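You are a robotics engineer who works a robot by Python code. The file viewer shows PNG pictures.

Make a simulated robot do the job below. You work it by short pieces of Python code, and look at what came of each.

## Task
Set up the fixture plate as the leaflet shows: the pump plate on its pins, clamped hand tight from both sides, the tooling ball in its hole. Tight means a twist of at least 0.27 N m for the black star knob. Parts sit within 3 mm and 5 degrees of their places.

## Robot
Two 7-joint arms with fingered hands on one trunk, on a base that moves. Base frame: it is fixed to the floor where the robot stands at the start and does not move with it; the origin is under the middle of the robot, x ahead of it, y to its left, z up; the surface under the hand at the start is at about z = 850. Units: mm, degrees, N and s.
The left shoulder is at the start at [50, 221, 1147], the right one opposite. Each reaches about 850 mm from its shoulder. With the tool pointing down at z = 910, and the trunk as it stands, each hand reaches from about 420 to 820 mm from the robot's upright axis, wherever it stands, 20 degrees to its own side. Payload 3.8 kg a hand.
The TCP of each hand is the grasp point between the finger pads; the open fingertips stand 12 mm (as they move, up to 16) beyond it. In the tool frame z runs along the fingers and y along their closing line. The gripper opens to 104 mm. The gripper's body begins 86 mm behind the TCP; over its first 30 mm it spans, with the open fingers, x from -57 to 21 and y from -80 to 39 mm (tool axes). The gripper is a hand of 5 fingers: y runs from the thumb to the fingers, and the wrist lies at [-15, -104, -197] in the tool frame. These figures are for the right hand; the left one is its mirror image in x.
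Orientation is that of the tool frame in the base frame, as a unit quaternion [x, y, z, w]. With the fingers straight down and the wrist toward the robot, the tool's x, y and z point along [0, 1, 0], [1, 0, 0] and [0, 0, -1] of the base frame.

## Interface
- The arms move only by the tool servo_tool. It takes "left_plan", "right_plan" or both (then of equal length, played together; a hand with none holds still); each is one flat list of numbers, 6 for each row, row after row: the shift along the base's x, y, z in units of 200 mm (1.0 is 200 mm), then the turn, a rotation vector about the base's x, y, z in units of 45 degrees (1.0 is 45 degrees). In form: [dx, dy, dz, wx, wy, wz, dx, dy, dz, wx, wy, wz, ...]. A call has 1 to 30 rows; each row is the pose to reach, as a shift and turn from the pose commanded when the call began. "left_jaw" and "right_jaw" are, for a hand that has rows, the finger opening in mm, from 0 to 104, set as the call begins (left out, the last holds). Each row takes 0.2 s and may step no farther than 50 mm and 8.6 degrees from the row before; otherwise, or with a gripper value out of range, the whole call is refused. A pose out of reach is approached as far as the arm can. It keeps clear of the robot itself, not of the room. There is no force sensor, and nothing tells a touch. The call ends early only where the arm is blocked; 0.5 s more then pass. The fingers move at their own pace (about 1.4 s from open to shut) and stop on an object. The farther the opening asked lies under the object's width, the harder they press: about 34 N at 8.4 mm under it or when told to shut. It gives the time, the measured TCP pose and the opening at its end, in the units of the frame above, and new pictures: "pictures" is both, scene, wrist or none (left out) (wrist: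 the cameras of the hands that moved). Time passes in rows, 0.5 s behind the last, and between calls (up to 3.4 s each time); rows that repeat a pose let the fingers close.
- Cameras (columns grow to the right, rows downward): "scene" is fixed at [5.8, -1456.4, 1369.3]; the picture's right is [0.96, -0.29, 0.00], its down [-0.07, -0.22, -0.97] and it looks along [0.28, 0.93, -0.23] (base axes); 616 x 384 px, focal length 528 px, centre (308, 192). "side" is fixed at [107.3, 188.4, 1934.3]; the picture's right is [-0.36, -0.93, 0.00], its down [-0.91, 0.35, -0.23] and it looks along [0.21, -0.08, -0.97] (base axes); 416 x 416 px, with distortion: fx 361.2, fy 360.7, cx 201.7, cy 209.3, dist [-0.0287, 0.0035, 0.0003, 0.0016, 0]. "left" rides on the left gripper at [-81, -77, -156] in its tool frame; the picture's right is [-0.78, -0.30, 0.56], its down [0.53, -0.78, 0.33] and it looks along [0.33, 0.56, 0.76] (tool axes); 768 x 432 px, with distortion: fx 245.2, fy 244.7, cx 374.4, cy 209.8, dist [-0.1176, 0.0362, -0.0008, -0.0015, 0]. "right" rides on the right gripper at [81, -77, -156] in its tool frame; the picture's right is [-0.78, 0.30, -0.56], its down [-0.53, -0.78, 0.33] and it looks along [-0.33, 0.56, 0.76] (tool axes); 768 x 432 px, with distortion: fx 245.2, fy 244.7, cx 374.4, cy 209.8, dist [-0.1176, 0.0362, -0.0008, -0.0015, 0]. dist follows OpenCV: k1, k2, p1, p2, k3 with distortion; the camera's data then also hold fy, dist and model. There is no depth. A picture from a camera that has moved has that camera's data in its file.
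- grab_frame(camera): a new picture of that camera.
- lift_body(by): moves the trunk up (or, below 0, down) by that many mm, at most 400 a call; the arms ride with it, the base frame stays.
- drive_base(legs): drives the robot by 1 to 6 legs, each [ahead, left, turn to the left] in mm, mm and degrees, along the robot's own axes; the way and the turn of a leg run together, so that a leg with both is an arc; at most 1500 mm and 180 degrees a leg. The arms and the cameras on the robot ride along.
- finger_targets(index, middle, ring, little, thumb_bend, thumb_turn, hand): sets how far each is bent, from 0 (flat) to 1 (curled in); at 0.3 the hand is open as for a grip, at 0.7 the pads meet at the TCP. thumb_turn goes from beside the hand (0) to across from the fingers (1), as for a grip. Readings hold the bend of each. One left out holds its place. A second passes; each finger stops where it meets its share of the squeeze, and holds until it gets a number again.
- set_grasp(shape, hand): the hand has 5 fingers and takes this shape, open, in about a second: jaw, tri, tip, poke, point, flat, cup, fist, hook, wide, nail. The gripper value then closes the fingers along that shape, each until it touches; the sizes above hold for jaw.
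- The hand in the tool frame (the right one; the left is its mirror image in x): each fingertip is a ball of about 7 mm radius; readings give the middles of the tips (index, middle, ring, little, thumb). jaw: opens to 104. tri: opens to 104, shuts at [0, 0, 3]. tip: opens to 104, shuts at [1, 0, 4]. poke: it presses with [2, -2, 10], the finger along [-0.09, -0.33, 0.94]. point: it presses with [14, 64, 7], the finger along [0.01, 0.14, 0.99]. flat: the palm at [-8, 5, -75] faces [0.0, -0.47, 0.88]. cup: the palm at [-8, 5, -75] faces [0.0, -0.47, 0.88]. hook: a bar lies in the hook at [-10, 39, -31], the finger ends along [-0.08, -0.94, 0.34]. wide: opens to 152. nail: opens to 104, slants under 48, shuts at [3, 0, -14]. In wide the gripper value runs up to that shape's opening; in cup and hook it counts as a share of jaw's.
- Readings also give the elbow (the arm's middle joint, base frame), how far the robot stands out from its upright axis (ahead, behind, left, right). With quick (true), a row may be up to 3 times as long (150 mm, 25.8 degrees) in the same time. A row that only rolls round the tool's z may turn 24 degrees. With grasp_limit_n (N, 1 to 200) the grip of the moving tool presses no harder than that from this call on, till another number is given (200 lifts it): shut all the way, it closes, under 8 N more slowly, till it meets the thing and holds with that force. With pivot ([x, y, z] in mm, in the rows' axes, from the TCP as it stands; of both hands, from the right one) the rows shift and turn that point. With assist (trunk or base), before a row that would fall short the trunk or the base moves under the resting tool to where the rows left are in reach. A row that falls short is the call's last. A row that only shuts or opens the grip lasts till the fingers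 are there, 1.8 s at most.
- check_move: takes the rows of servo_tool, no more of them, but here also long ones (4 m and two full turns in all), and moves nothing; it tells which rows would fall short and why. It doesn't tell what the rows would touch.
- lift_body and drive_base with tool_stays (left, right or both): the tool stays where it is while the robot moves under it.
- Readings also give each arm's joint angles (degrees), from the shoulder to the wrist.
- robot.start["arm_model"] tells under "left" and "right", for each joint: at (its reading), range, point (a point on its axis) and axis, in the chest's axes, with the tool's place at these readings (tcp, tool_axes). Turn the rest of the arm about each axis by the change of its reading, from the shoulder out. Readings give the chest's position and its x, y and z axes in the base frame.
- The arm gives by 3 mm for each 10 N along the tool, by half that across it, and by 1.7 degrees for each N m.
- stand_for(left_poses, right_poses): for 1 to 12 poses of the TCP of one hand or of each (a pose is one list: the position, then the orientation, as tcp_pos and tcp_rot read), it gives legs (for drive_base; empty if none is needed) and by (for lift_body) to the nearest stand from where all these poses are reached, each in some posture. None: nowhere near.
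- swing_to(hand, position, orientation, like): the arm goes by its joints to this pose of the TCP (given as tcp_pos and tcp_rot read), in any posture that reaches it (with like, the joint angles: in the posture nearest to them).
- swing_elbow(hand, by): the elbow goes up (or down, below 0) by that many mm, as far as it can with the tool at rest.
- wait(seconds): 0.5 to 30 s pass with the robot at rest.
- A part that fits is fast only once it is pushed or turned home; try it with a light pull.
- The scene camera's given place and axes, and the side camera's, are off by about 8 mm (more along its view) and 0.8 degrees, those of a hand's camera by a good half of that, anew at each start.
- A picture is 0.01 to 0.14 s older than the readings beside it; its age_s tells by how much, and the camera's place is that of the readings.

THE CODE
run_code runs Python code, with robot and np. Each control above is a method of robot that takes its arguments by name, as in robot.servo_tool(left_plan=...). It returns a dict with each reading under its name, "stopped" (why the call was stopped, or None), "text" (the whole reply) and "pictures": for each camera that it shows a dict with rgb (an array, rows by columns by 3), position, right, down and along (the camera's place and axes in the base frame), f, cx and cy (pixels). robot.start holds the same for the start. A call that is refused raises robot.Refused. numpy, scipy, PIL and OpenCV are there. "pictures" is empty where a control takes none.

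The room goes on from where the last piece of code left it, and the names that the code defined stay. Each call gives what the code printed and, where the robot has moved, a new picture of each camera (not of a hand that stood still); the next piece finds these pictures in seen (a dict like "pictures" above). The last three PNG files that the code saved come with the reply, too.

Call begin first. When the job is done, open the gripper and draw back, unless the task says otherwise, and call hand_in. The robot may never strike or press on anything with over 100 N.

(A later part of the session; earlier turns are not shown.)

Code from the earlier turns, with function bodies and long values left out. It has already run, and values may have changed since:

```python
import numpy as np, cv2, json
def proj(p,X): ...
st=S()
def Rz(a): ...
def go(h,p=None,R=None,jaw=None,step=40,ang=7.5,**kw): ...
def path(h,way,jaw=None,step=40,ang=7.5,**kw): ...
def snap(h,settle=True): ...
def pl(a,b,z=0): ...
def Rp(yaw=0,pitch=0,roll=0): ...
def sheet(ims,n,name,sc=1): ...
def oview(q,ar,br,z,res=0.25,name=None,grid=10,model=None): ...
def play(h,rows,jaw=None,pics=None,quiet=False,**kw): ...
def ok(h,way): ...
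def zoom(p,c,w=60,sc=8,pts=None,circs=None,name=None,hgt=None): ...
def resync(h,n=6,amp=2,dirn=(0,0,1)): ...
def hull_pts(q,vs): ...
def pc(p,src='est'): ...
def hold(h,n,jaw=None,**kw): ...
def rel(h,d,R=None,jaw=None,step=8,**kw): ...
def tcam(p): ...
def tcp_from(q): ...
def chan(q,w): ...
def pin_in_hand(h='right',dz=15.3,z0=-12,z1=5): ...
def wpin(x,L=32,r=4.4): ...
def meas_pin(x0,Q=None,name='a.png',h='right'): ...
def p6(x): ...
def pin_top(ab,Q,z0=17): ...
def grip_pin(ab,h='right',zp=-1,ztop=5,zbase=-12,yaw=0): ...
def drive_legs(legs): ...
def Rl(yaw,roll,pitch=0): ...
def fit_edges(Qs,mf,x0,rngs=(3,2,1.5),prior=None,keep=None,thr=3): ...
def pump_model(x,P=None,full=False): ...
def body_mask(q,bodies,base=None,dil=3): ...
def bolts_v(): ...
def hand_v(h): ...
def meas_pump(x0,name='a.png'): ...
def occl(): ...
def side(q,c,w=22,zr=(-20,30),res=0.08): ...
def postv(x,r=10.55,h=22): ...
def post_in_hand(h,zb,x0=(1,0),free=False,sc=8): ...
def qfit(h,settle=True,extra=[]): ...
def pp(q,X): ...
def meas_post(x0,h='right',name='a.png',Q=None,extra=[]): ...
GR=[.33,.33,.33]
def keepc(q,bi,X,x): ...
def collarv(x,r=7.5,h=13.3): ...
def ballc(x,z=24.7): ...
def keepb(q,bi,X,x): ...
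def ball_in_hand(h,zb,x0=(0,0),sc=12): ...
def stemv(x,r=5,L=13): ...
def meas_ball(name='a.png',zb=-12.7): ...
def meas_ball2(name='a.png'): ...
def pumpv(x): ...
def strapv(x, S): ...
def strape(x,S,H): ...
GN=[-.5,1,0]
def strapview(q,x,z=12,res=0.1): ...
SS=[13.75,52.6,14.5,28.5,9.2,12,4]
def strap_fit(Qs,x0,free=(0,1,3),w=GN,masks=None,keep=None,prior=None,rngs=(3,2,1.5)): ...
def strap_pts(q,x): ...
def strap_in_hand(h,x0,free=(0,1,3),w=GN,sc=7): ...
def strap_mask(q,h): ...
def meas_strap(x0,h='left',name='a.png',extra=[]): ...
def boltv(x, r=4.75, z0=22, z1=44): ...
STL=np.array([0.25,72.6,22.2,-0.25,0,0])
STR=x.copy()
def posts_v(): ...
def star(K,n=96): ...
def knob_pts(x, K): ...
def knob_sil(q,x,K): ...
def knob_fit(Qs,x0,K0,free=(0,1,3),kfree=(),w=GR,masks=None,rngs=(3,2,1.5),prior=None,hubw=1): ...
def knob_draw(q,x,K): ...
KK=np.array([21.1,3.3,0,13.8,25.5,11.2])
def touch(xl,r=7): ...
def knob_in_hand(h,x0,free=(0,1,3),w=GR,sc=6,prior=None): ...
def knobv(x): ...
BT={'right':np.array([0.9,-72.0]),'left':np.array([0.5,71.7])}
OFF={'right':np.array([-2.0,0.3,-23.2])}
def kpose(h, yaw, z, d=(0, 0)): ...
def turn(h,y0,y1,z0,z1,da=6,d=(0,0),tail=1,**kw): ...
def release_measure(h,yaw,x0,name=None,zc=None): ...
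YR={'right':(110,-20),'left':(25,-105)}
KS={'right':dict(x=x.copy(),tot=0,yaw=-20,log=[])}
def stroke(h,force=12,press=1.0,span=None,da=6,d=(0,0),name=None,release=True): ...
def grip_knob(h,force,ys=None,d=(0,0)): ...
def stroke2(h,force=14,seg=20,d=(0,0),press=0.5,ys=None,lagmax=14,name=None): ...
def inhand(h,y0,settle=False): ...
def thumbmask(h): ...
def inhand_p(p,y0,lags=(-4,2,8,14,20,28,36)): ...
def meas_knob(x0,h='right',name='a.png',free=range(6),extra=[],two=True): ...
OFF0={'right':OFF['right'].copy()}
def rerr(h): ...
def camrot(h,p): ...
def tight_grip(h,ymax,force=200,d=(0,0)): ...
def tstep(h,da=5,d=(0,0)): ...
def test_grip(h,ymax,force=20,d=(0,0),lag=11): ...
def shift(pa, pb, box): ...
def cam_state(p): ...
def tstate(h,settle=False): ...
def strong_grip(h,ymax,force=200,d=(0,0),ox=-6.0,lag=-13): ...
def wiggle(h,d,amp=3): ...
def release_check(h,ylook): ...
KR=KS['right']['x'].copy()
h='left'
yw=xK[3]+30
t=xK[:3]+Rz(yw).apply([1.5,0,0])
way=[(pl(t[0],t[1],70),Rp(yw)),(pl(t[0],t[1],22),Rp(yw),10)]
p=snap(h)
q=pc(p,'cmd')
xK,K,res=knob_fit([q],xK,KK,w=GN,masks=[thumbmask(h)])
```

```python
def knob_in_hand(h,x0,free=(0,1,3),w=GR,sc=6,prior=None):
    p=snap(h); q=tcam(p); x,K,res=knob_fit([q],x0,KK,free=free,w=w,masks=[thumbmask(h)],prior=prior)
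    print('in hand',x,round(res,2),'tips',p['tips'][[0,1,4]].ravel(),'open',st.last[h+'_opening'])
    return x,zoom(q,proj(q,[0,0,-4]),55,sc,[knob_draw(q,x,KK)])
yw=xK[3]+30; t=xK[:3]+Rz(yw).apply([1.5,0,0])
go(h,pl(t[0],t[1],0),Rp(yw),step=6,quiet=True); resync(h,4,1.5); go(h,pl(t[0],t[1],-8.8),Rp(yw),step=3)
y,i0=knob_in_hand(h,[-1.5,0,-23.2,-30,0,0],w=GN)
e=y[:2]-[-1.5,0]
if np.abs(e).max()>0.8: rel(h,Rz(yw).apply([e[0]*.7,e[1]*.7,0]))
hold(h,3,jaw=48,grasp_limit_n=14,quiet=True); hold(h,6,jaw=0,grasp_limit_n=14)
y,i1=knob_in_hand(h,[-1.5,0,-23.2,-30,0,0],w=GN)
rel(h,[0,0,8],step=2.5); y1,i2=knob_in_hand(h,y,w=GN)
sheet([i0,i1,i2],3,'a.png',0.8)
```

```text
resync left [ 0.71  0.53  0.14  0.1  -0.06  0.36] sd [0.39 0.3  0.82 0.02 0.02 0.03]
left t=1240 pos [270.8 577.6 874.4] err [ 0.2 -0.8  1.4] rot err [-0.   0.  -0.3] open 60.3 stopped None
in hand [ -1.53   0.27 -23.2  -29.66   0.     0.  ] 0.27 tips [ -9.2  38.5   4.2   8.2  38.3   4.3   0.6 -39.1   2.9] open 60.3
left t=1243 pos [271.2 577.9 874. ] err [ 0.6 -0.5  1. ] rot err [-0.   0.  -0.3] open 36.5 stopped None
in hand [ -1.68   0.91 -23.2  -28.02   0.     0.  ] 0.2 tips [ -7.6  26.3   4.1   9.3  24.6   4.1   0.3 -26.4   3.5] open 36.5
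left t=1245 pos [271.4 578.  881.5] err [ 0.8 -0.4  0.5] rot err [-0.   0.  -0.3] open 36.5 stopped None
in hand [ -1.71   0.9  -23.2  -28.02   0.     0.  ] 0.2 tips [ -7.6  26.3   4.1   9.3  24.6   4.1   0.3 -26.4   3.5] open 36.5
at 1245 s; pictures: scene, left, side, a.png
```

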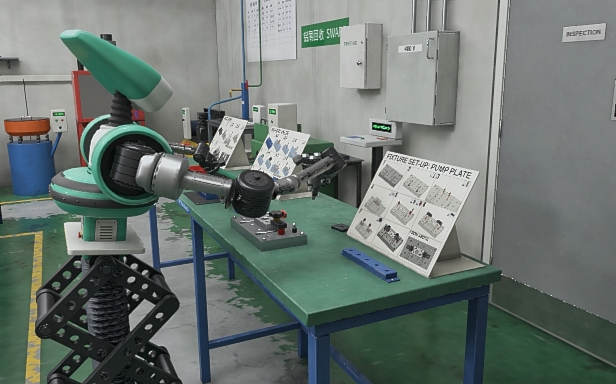

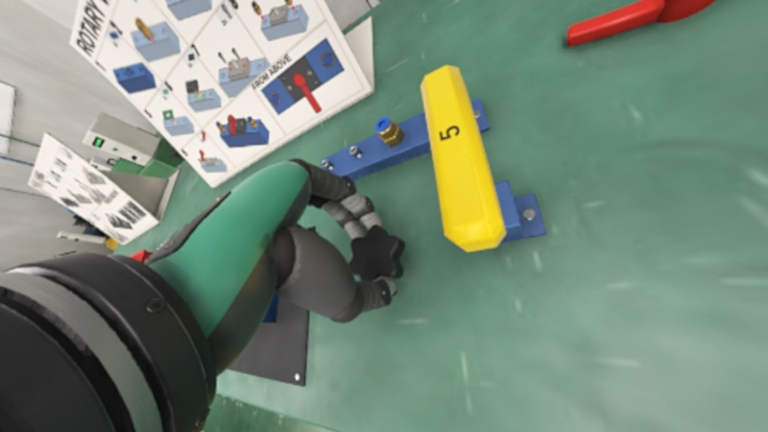

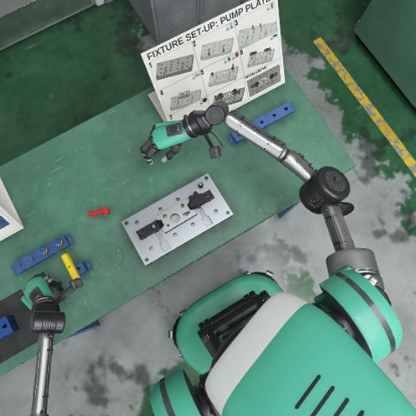

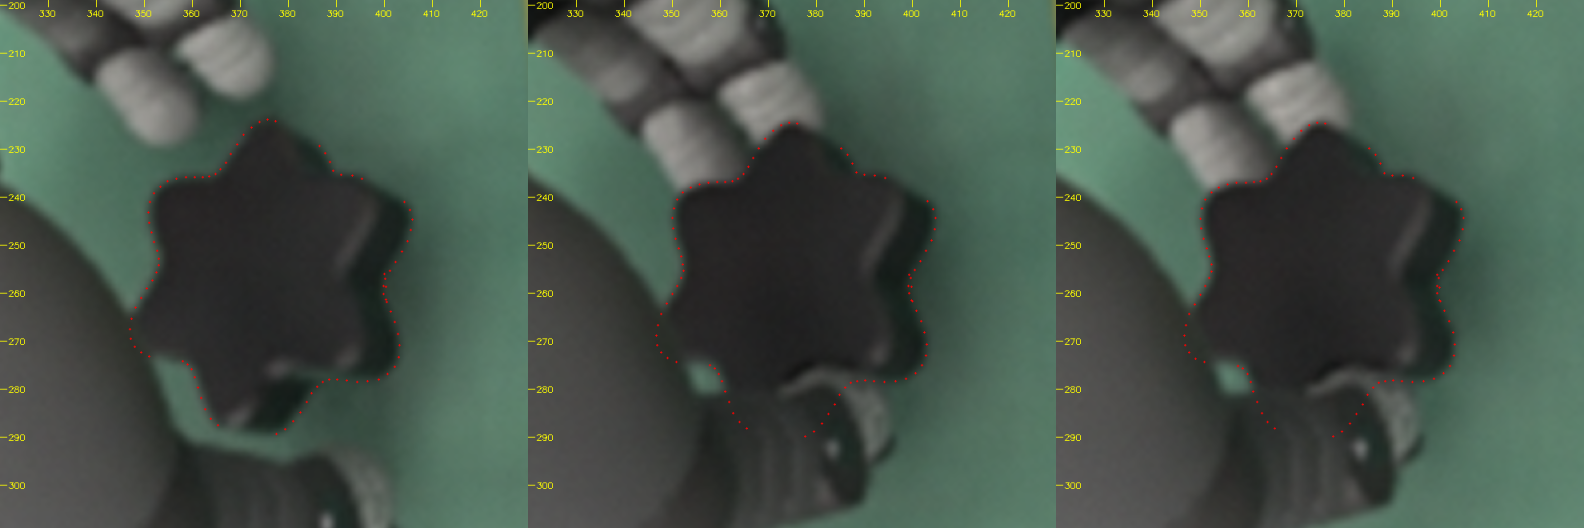

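```python
OFF['left']=np.array([-1.7,0.9,-23.2])
way=[(pl(-3,407,150),Rp(yw),16),(pl(0,200,150),Rp(10)),(pl(2,71,110),Rp(0))]
print(ok(h,way)); path(h,way,step=22,ang=6)
go(h,*kpose(h,0,52),step=6,quiet=True); resync(h,4,1.5)
go('right',pl(150,-30,68),Rp(70,0,25),step=10,quiet=True)
def posts_v(): return [postv([0,s*110,0])[0] for s in(1,-1)]+strapv(STL,SS)+strapv(STR,SS)+[collarv([45,-110,0],7.5,31)[0]]+knobv(KR)
go(h,*kpose(h,0,51),step=3,quiet=True)
x,Q,ims=meas_knob([0.5,71.7,51,-28,0,0],h='left',name=None)
ims=[zoom(q,proj(q,x[:3]+[0,0,5]),45,8,[knob_draw(q,x,KK),hull_pts(q,boltv([BT[h][0],BT[h][1],0,0],4.75,34,43.4)[0])[::2]]) for q in Q]; sheet(ims,2,'a.png')
for y1_ in(25,35,-105,-115): print(y1_,ok(h,[kpose(h,a,40) for a in np.linspace(0,y1_,6)]))
```

```text
True
left t=1251 pos [332.4 247.8 992.2] err [ 0.5 -0.   0.4] rot err [ 0.2  0.1 -0.1] open 36.4 stopped None
resync left [ 0.39 -0.22  0.66  0.31  0.05 -0.09] sd [0.62 0.27 0.72 0.02 0.02 0.08]
knob [ -0.97  71.89  51.47 -27.92   0.84  -0.25] 0.23 tcp [ 1.87 71.37 73.85] cmd [ 2.2 70.8 74.2] open 35.3
25 True
35 True
-105 True
-115 True
at 1257 s; pictures: scene, right, left, side, a.png
```

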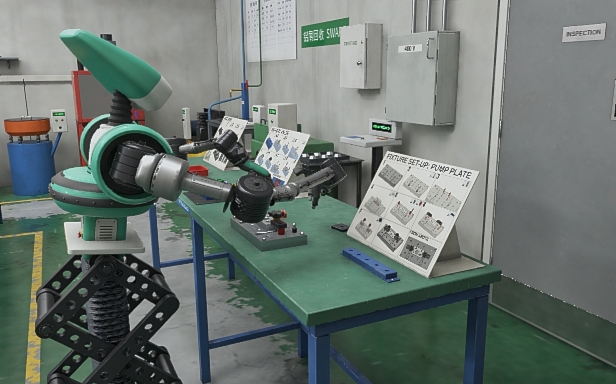

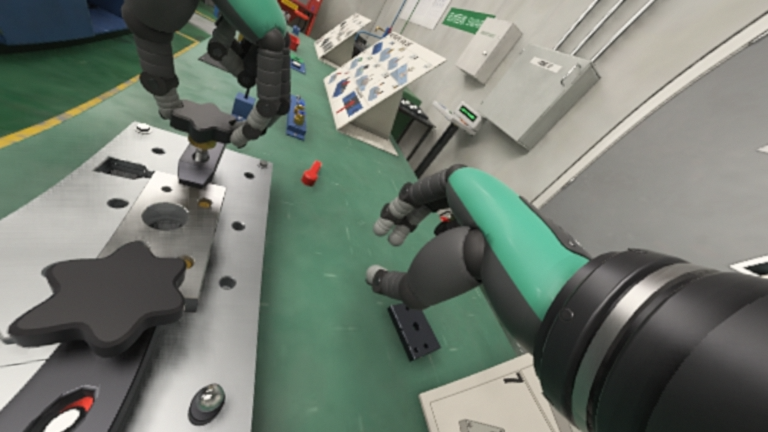

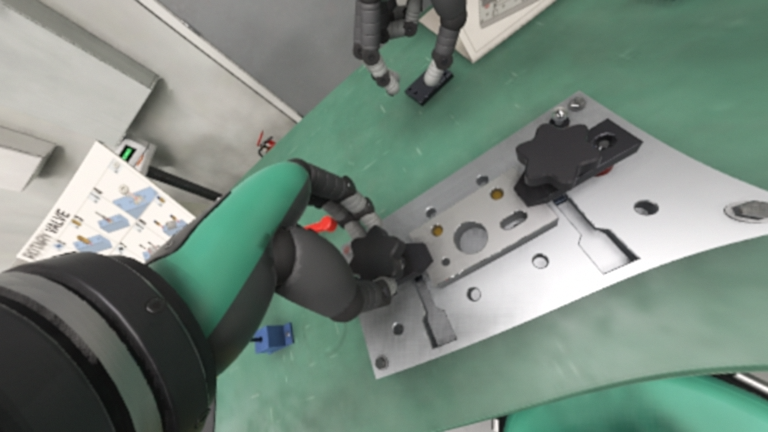

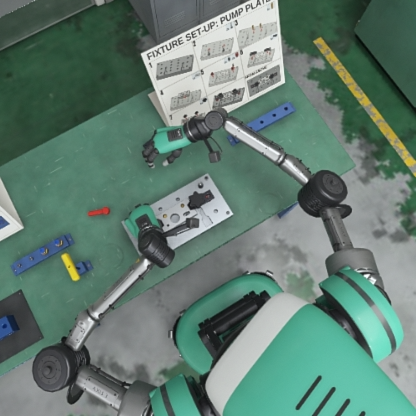

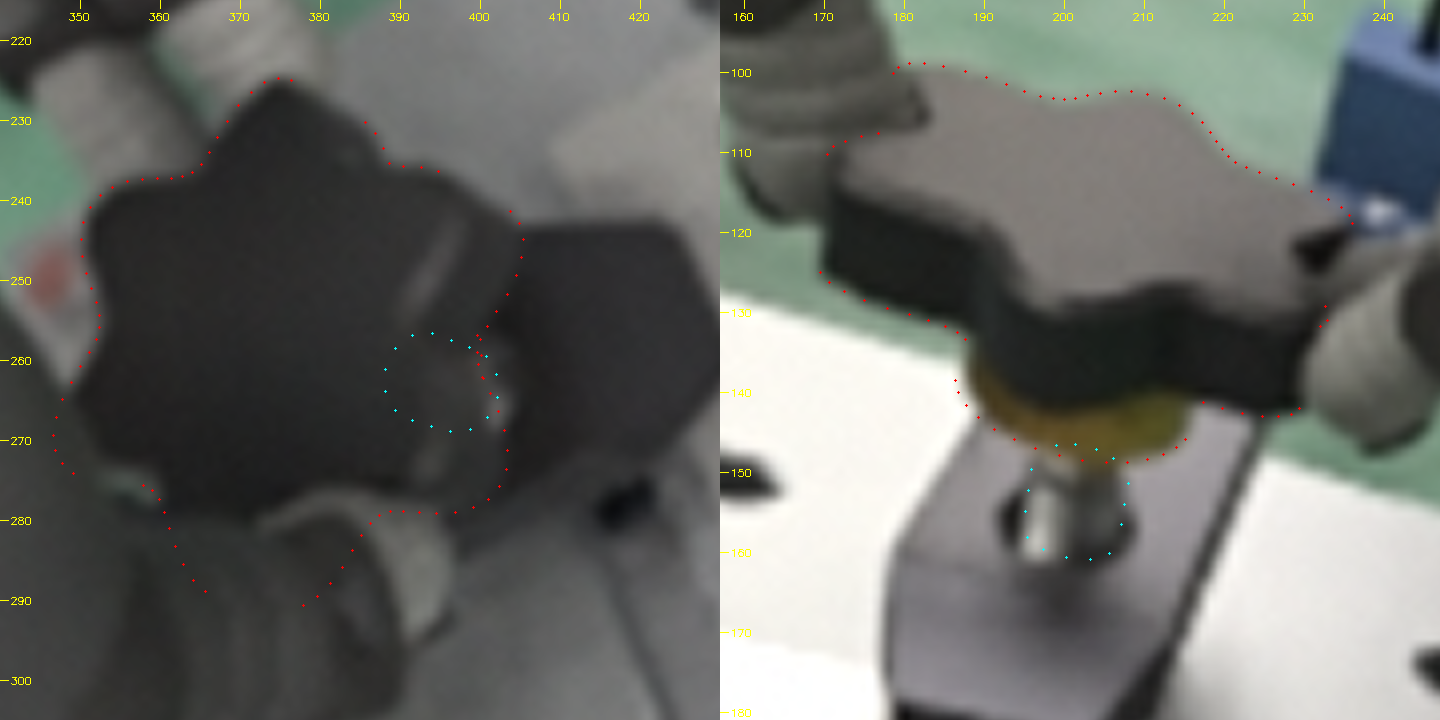

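```python
OFF['left']=np.array([-2.3,0.7,-22.8]); OFF0['left']=OFF['left'].copy(); BT['left']=np.array([0.3,71.7])
turn(h,0,25,51,46,da=5,quiet=True); d=np.zeros(2)
for k in range(3):
    x,Q,im0=meas_knob([0.3,71.7,46,25-28,0,0],h=h,name=None); e=BT[h]-x[:2]
    if np.abs(e).max()<0.7: break
    d+=e*0.6; go(h,*kpose(h,25,46,d),step=1.2,quiet=True)
ims=im0
for z in(42,40,38.5):
    go(h,*kpose(h,25,z,d),step=1.1,quiet=True)
    x,Q,im=meas_knob([0.3,71.7,max(z,41),25-28,0,0],h=h,name=None)
    if x[2]>z+2.4: break
print(d); sheet(ims+im,2,'a.png',0.8)
```

```text
knob [-0.75 71.99 44.7  -2.9   1.49 -0.3 ] 0.17 tcp [ 2.19 72.   67.09] cmd [ 2.68 72.04 68.8 ] open 35.3
knob [-0.4  71.94 45.01 -2.9   1.14 -0.19] 0.16 tcp [ 2.4  71.98 67.49] cmd [ 3.31 71.87 68.8 ] open 35.3
knob [-0.48 72.24 41.83 -3.01  1.35 -0.22] 0.18 tcp [ 2.61 72.33 64.11] cmd [ 3.31 71.87 64.8 ] open 35.5
knob [-0.42 72.02 41.91 -3.21  0.83 -0.05] 0.15 tcp [ 2.51 72.17 63.68] cmd [ 3.31 71.87 62.8 ] open 35.5
knob [-0.17 72.2  41.9  -3.48  1.58 -0.35] 0.19 tcp [ 3.13 72.26 63.53] cmd [ 3.31 71.87 61.3 ] open 35.2
[ 0.63 -0.17]
at 1264 s; pictures: scene, left, side, a.png
```

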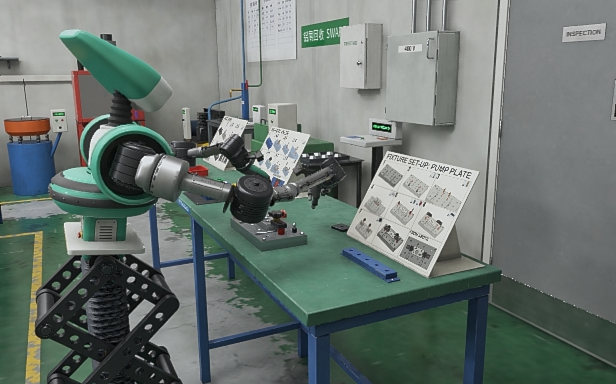

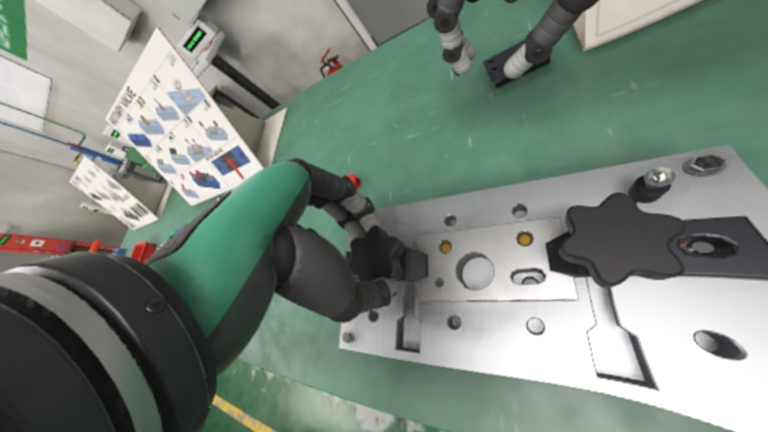

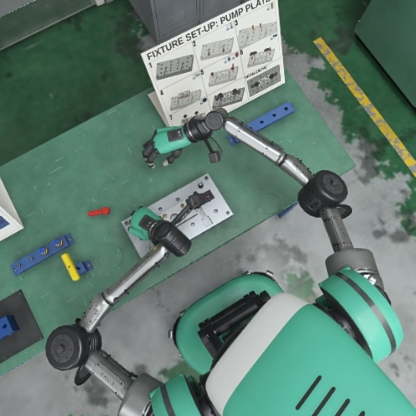

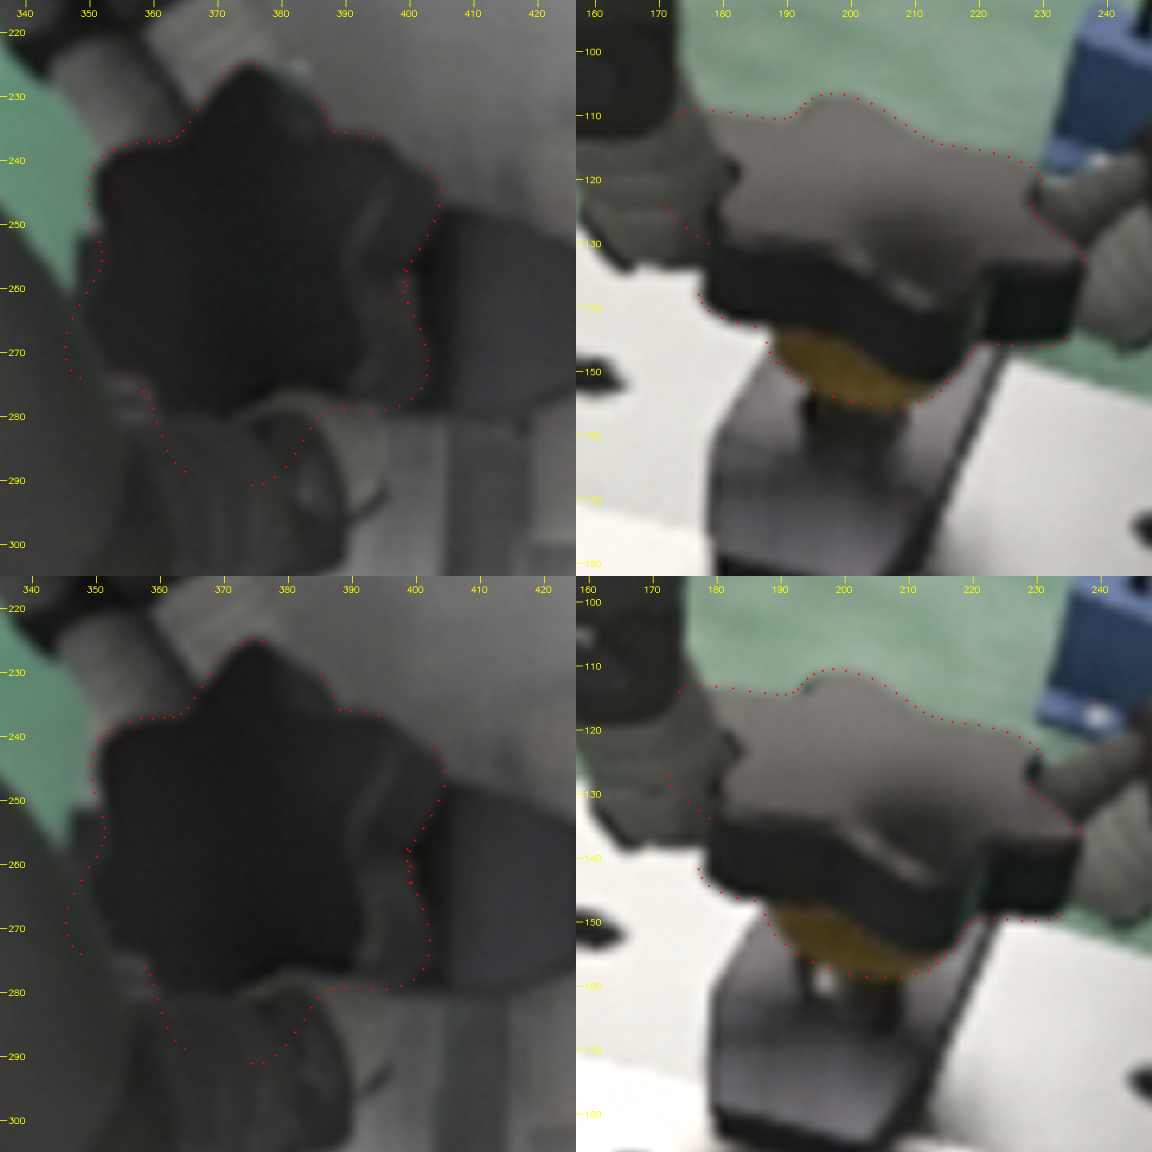

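```python
yaw=25; ims=[]; zc=38.9; d=np.array([0.5,-0.1])
for y1_ in(-5,-40,-70,-105):
    turn(h,yaw,y1_,zc,zc-0.1,d=d,da=5,quiet=True); yaw=y1_; zc-=0.1
    x,Q,im=meas_knob([0,71.9,41.3,yaw-27,0.5,0],h=h,name=None); ims+=im
    print('   lobe rel',round(x[3]-yaw,1))
sheet(ims[2:],2,'a.png',0.7)
```

```text
knob [ -0.21  71.52  41.79 -30.56   1.03  -0.59] 0.19 tcp [ 2.94 70.82 63.85] cmd [ 3.03 70.7  61.6 ] open 34.4
   lobe rel -25.6
knob [ -0.14  71.82  41.56 -65.95   2.26  -0.45] 0.26 tcp [ 1.79 69.15 63.88] cmd [ 2.11 69.59 61.5 ] open 33.7
   lobe rel -26.0
knob [  0.28  71.61  41.39 -96.33   1.7    0.14] 0.24 tcp [ 0.37 68.63 63.94] cmd [ 0.93 69.2  61.4 ] open 35.4
   lobe rel -26.3
knob [   0.62   71.04   41.6  -129.79    1.5    -0.53] 0.26 tcp [-0.82 68.72 63.96] cmd [-0.47 69.56 61.3 ] open 35.0
   lobe rel -24.8
at 1273 s; pictures: scene, left, side, a.png
```

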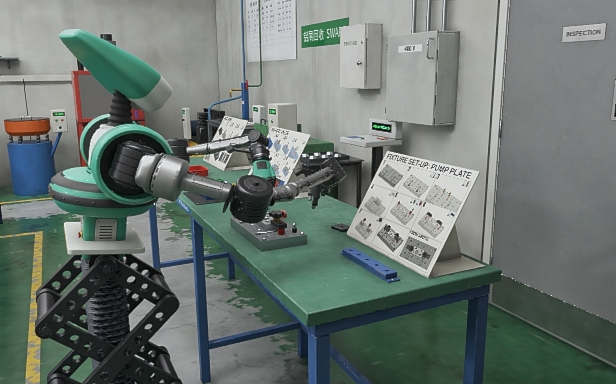

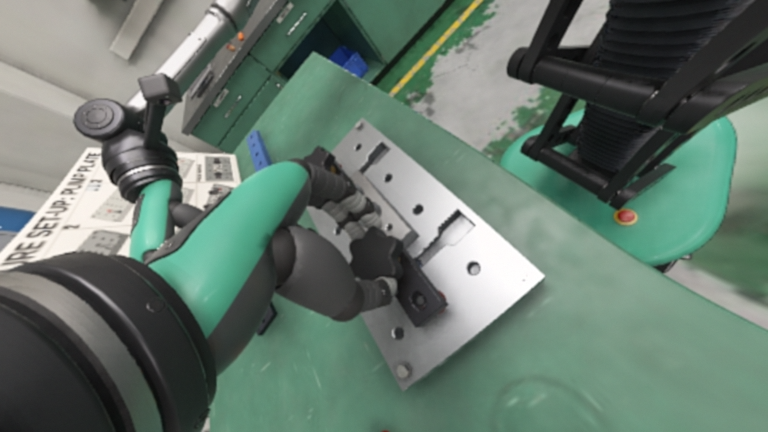

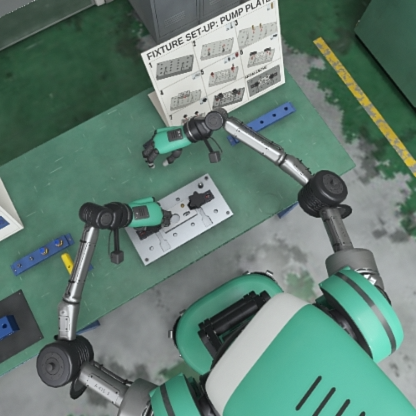

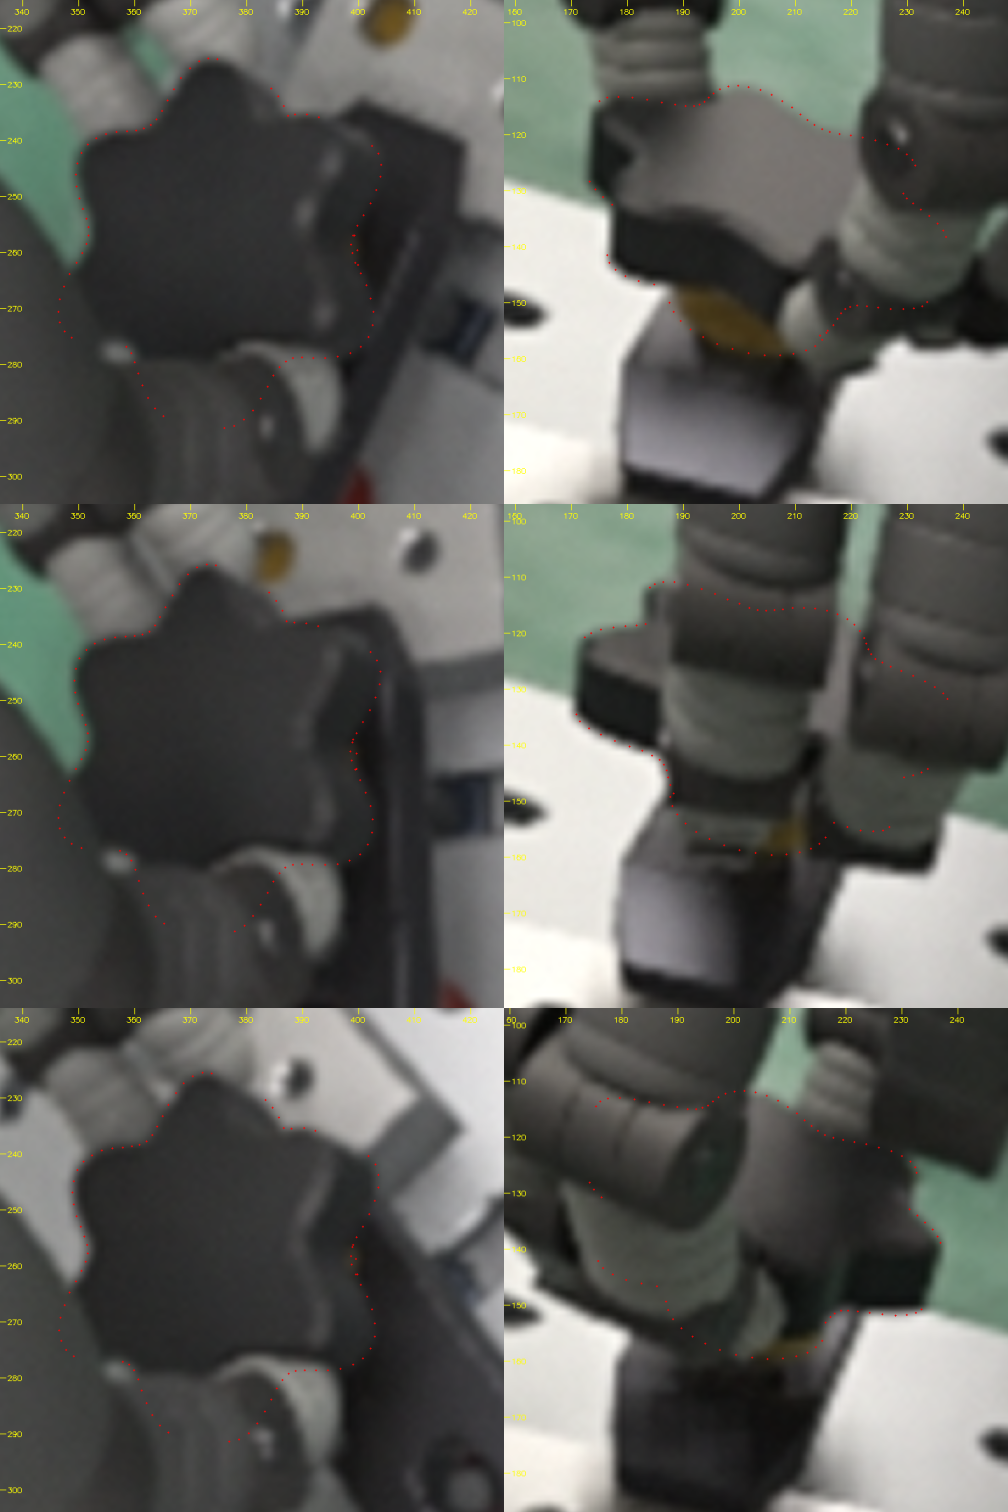

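```python
go(h,*kpose(h,-105,45.5,d),step=1.5,quiet=True)
x,Q,im=meas_knob([0.3,71.7,42,-130,0.5,0],h=h,name='a.png')
go(h,*kpose(h,-105,41,d),step=1.5,quiet=True)
```

```text
knob [   0.63   71.02   41.89 -129.96    1.67   -0.64] 0.2 tcp [-0.55 68.8  65.17] cmd [-0.47 69.56 68.3 ] open 34.9
at 1275 s; pictures: scene, side, a.png
```

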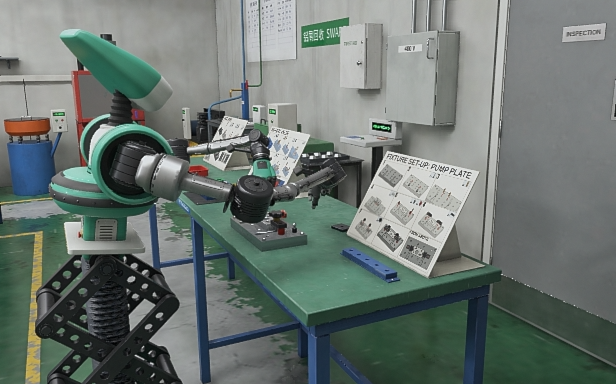

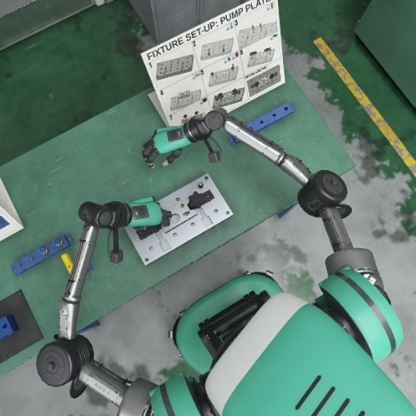

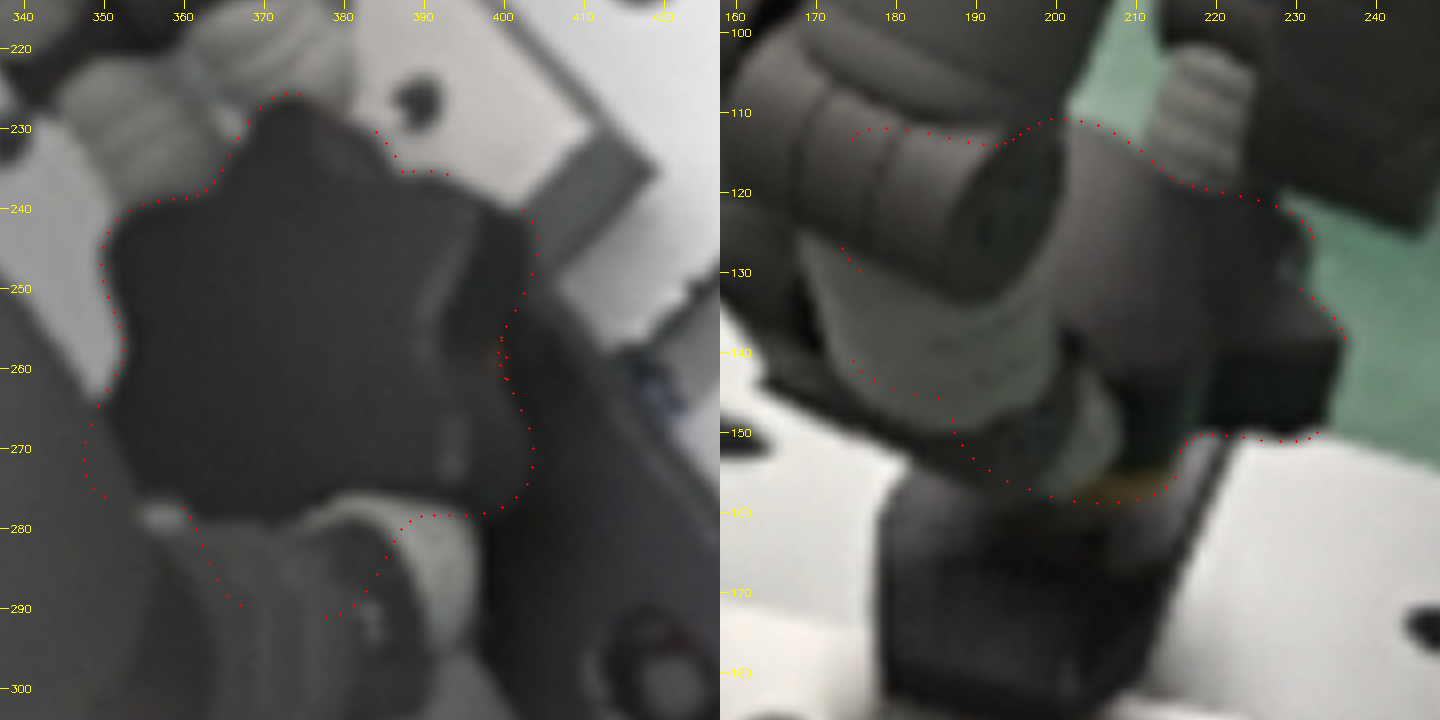

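```python
YR['left']=(28,-105); KS['left']=dict(x=np.array([0.3,71.7,41.4,-130,0,0]),tot=127,yaw=-105,log=[]); S=KS['left']
dL=(0.3,0.2)
def back_measure(h,x0,ylook=20,name=None):
    S=KS[h]; z=x0[2]
    play(h,[kpose(h,S['yaw'],z,dL)]*4,jaw=62,quiet=True)
    turn(h,S['yaw'],ylook,z,z,da=8.4,tail=1,quiet=True); S['yaw']=ylook
    xn,Q,im=meas_knob(x0,h=h,name=name); return xn,im
def strokeL(h='left',force=12,press=0.8):
    S=KS[h]; x=S['x']; z=x[2]; ys=grip_knob(h,force,None,dL); ye=ys-124
    r=turn(h,ys,ye,z-press*.5,z-press-.3,da=6,d=dL,quiet=True); S['yaw']=ye
    y,sc,im=inhand(h,np.r_[OFF[h],-30,0,0])
    x0=x.copy(); x0[3]=x[3]-124+y[3]+30; x0[2]=z-0.5; x0[4:]=0; x0[:2]=BT[h]
    xn,im=back_measure(h,x0); dk=x[3]-xn[3]; S['tot']+=dk; S['x']=xn; S['log'].append((S['tot'],)+tuple(xn))
    print('   from',round(ys,1),'lag',round(y[3]+30,1),'turned',round(dk,1),'total',round(S['tot']),'z',round(xn[2],2)); return im,dk
S['x'],im=back_measure(h,S['x']); S['log'].append((S['tot'],)+tuple(S['x']))
for k in range(5):
    im,dk=strokeL()
    if dk<105 or np.abs(S['x'][:2]-BT[h]).max()>2.5: break
sheet(im,2,'a.png')
```

```text
knob [  -0.56   72.37   40.98 -129.86    0.67   -0.01] 0.21 tcp [ 3.37 71.54 63.68] cmd [ 2.7  71.83 64.2 ] open 60.3
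knob [  -1.2    72.14   40.71 -250.82    0.46   -0.14] 0.2 tcp [ 3.49 72.58 63.27] cmd [ 2.7  71.83 63.28] open 62.9
   from 20.1 lag 4.1 turned 121.0 total 248 z 40.71
knob [  -1.03   72.25   40.07 -374.26    0.57    0.05] 0.19 tcp [ 2.54 71.92 62.2 ] cmd [ 2.7  71.83 63.01] open 61.8
   from 19.2 lag 0.4 turned 123.4 total 371 z 40.07
knob [  -0.58   72.38   39.5  -493.27    0.74    0.21] 0.26 tcp [ 2.69 72.24 62.18] cmd [ 2.7  71.83 62.37] open 60.8
   from 15.7 lag 5.8 turned 119.0 total 490 z 39.5
knob [  -0.53   71.62   39.48 -615.58    0.69    0.21] 0.24 tcp [ 3.93 72.52 61.12] cmd [ 2.7  71.83 61.8 ] open 61.7
   from 16.7 lag 1.8 turned 122.3 total 613 z 39.48
knob [  -0.4    72.06   38.75 -738.16   -0.18    0.16] 0.24 tcp [ 2.68 71.61 60.22] cmd [ 2.7  71.83 61.78] open 61.9
   from 14.4 lag 1.7 turned 122.6 total 735 z 38.75
at 1354 s; pictures: scene, left, side, a.png
```

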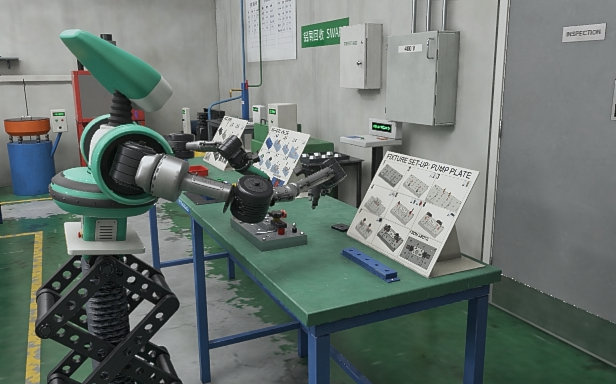

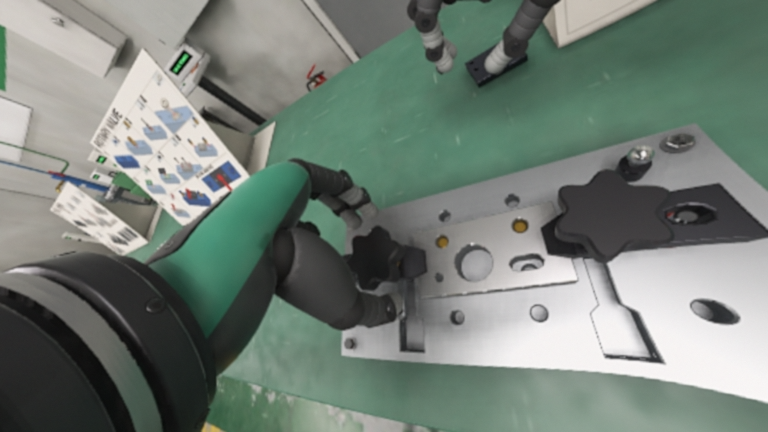

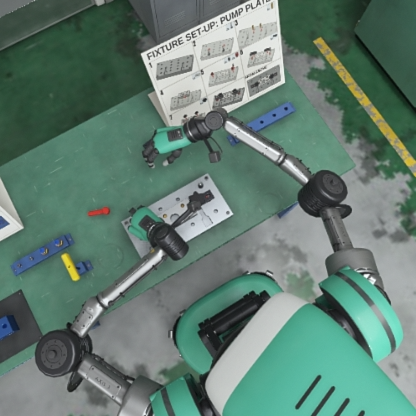

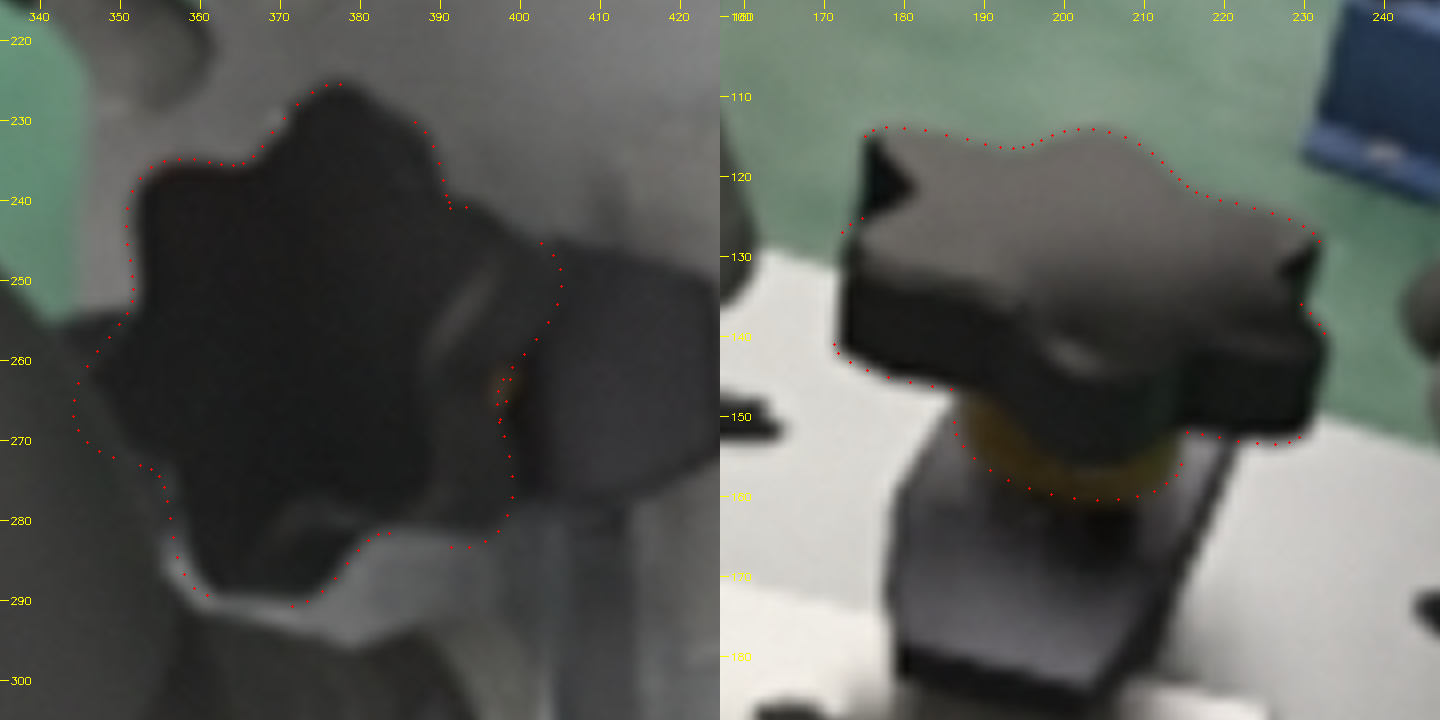

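```python
def strokeL(h='left',force=12,press=0.8):
    S=KS[h]; x=S['x']; z=x[2]; ys=grip_knob(h,force,None,dL); ye=-105
    r=turn(h,ys,ye,z-press*.5,z-press-.3,da=6,d=dL,quiet=True); S['yaw']=ye
    y,sc,im=inhand(h,np.r_[OFF[h],-30,0,0])
    x0=x.copy(); x0[3]=x[3]-(ys-ye)+y[3]+30; x0[2]=z-0.5; x0[4:]=0; x0[:2]=BT[h]
    xn,im=back_measure(h,x0); dk=x[3]-xn[3]; S['tot']+=dk; S['x']=xn; S['log'].append((S['tot'],)+tuple(xn))
    print('   from',round(ys,1),'lag',round(y[3]+30,1),'turned',round(dk,1),'total',round(S['tot']),'z',round(xn[2],2)); return im,dk
for k in range(4):
    im,dk=strokeL()
    if dk<100 or np.abs(S['x'][:2]-BT[h]).max()>2.5: break
sheet(im,2,'a.png'); print(st.last['left_elbow'],st.last['left_joint angles'])
```

```text
knob [  -0.58   72.31   38.11 -849.97    0.85   -0.09] 0.26 tcp [ 3.72 71.83 59.83] cmd [ 2.7  71.83 61.05] open 62.4
   from 11.8 lag 5.7 turned 111.8 total 847 z 38.11
knob [  -0.58   72.89   37.3  -971.84    0.64   -0.41] 0.25 tcp [ 3.15 71.73 59.08] cmd [ 2.7  71.83 60.41] open 62.6
   from 20.0 lag 3.0 turned 121.9 total 969 z 37.3
knob [   -1.09    72.37    36.99 -1092.7      0.77     0.26] 0.23 tcp [ 3.58 71.23 58.48] cmd [ 2.7  71.83 59.6 ] open 62.7
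   from 18.2 lag 1.9 turned 120.9 total 1090 z 36.99
knob [   -0.57    72.16    36.61 -1211.63     0.64     0.37] 0.23 tcp [ 3.14 72.3  58.45] cmd [ 2.7  71.83 59.29] open 62.4
   from 17.3 lag 4.6 turned 118.9 total 1209 z 36.61
[100.2, 514.9, 1134.7] [94.3, 37.3, -88.2, 118.4, 50.6, -97.4, 98.4]
at 1412 s; pictures: scene, side, a.png
```

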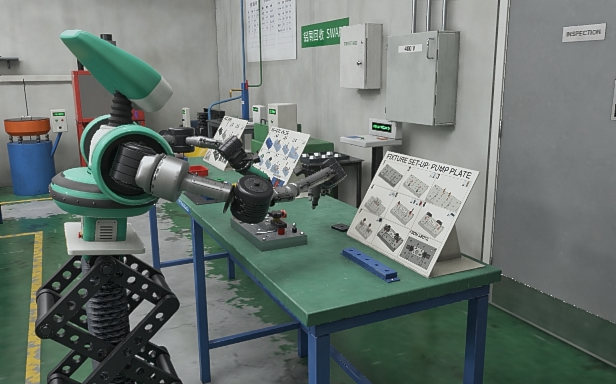

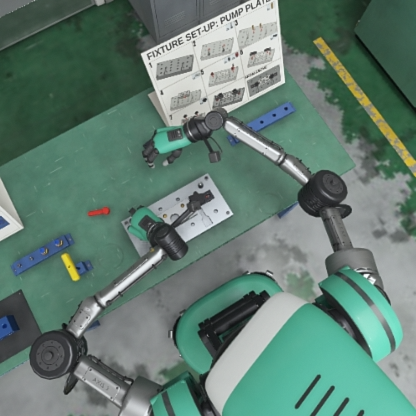

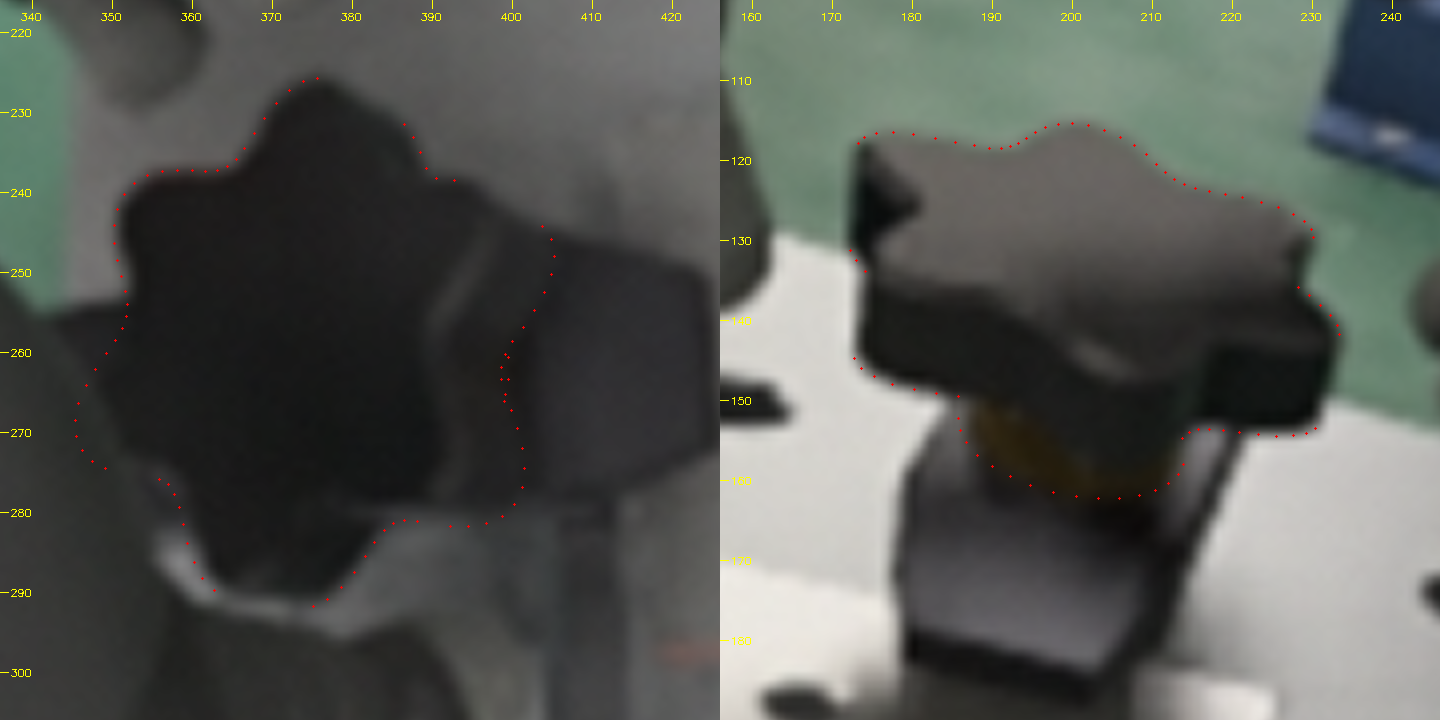

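```python
def strokeM(h,force=15,d=(0,0),step=8,ymax=28,yend=-105):
    S=KS[h]; x=S['x']; z=x[2]; ys=x[3]+42+60*np.floor((ymax-(x[3]+42))/60)
    OFF[h]=OFF0[h].copy()
    if abs(ys-S['yaw'])>0.1: turn(h,S['yaw'],ys,z,z,da=8,tail=1,quiet=True)
    S['yaw']=ys; OFF[h]=np.array([-1.5,-4.3,OFF0[h][2]]); go(h,*kpose(h,ys,z,d),step=2.5,quiet=True)
    play(h,[kpose(h,ys,z,d)]*2,jaw=48,grasp_limit_n=force,quiet=True); play(h,[kpose(h,ys,z,d)]*4,jaw=0,grasp_limit_n=force,quiet=True)
    L=[]; tight=False; ims=[]
    while True:
        y,sc,im=inhand_p(snap(h,False),np.r_[OFF[h],-30,0,0],lags=(-17,-11,-5,1)); tx=st.last[h+'_fingertips'][4][0]; L.append((round(float(y[3]+30),1),tx)); ims.append(im)
        if len(L)>1 and (tx<-2.6 or y[3]+30>-5): tight=True; break
        if S['yaw']<=yend+0.5: break
        y2=max(yend,S['yaw']-step); turn(h,S['yaw'],y2,z-.3,z-.3,da=4,d=d,tail=0,quiet=True); S['yaw']=y2
    k=S['yaw']+y[3]; dk=(x[3]%60+60*np.round((ys-42-x[3]%60)/60))-k
    print('   lag,thumb',L,'turned',round(dk,1)); S['tot']+=dk
    if tight: S['x'][3]=k; return True,ims
    play(h,[kpose(h,S['yaw'],z,d)]*4,jaw=62,quiet=True); OFF[h]=OFF0[h].copy(); go(h,*kpose(h,S['yaw'],z,d),step=2.5,quiet=True)
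    x0=x.copy(); x0[3]=k; x0[2]=z-0.4; x0[4:]=0; x0[:2]=BT[h]
    xn,im=back_measure(h,x0); S['x']=xn; S['log'].append((S['tot'],)+tuple(xn)); print('   total',round(S['tot']),'z',round(xn[2],2)); return False,ims
for k in range(3):
    tight,ims=strokeM('left',d=dL,ymax=32,yend=-92)
    if tight: break
sheet(ims[-8:],4,'a.png')
```

```text
lag,thumb [(-10.2, 0.1), (-8.7, -1.0), (-11.2, 0.2), (-11.4, 0.2), (-11.6, 0.2), (-11.7, 0.2), (-10.3, -2.1), (-10.0, -2.1), (-11.2, -0.2), (-10.9, -0.2), (-12.1, -0.2), (-11.8, -0.2), (-11.5, -0.2), (-11.9, -0.2), (-12.2, -0.2), (-10.4, -0.5), (-10.6, -0.5)] turned 121.0
knob [  -0.65   72.28   36.06 -131.15    0.91    0.25] 0.19 tcp [ 2.12 71.58 57.43] cmd [ 2.7  71.83 59.01] open 62.2
   total 1330 z 36.06
   lag,thumb [(-12.1, -0.3), (-11.7, -0.3), (-12.4, -0.3), (-12.0, -0.9), (-11.1, -0.9), (-10.3, -0.9), (-12.4, 0.2), (-11.3, -0.6), (-11.6, -0.6), (-12.5, -0.6), (-12.0, -0.6), (-12.0, -0.6), (-11.4, -0.6), (-11.2, -0.6), (-11.6, -0.6), (-5.4, -3.0)] turned 113.4
at 1456 s; pictures: scene, left, side, a.png
```

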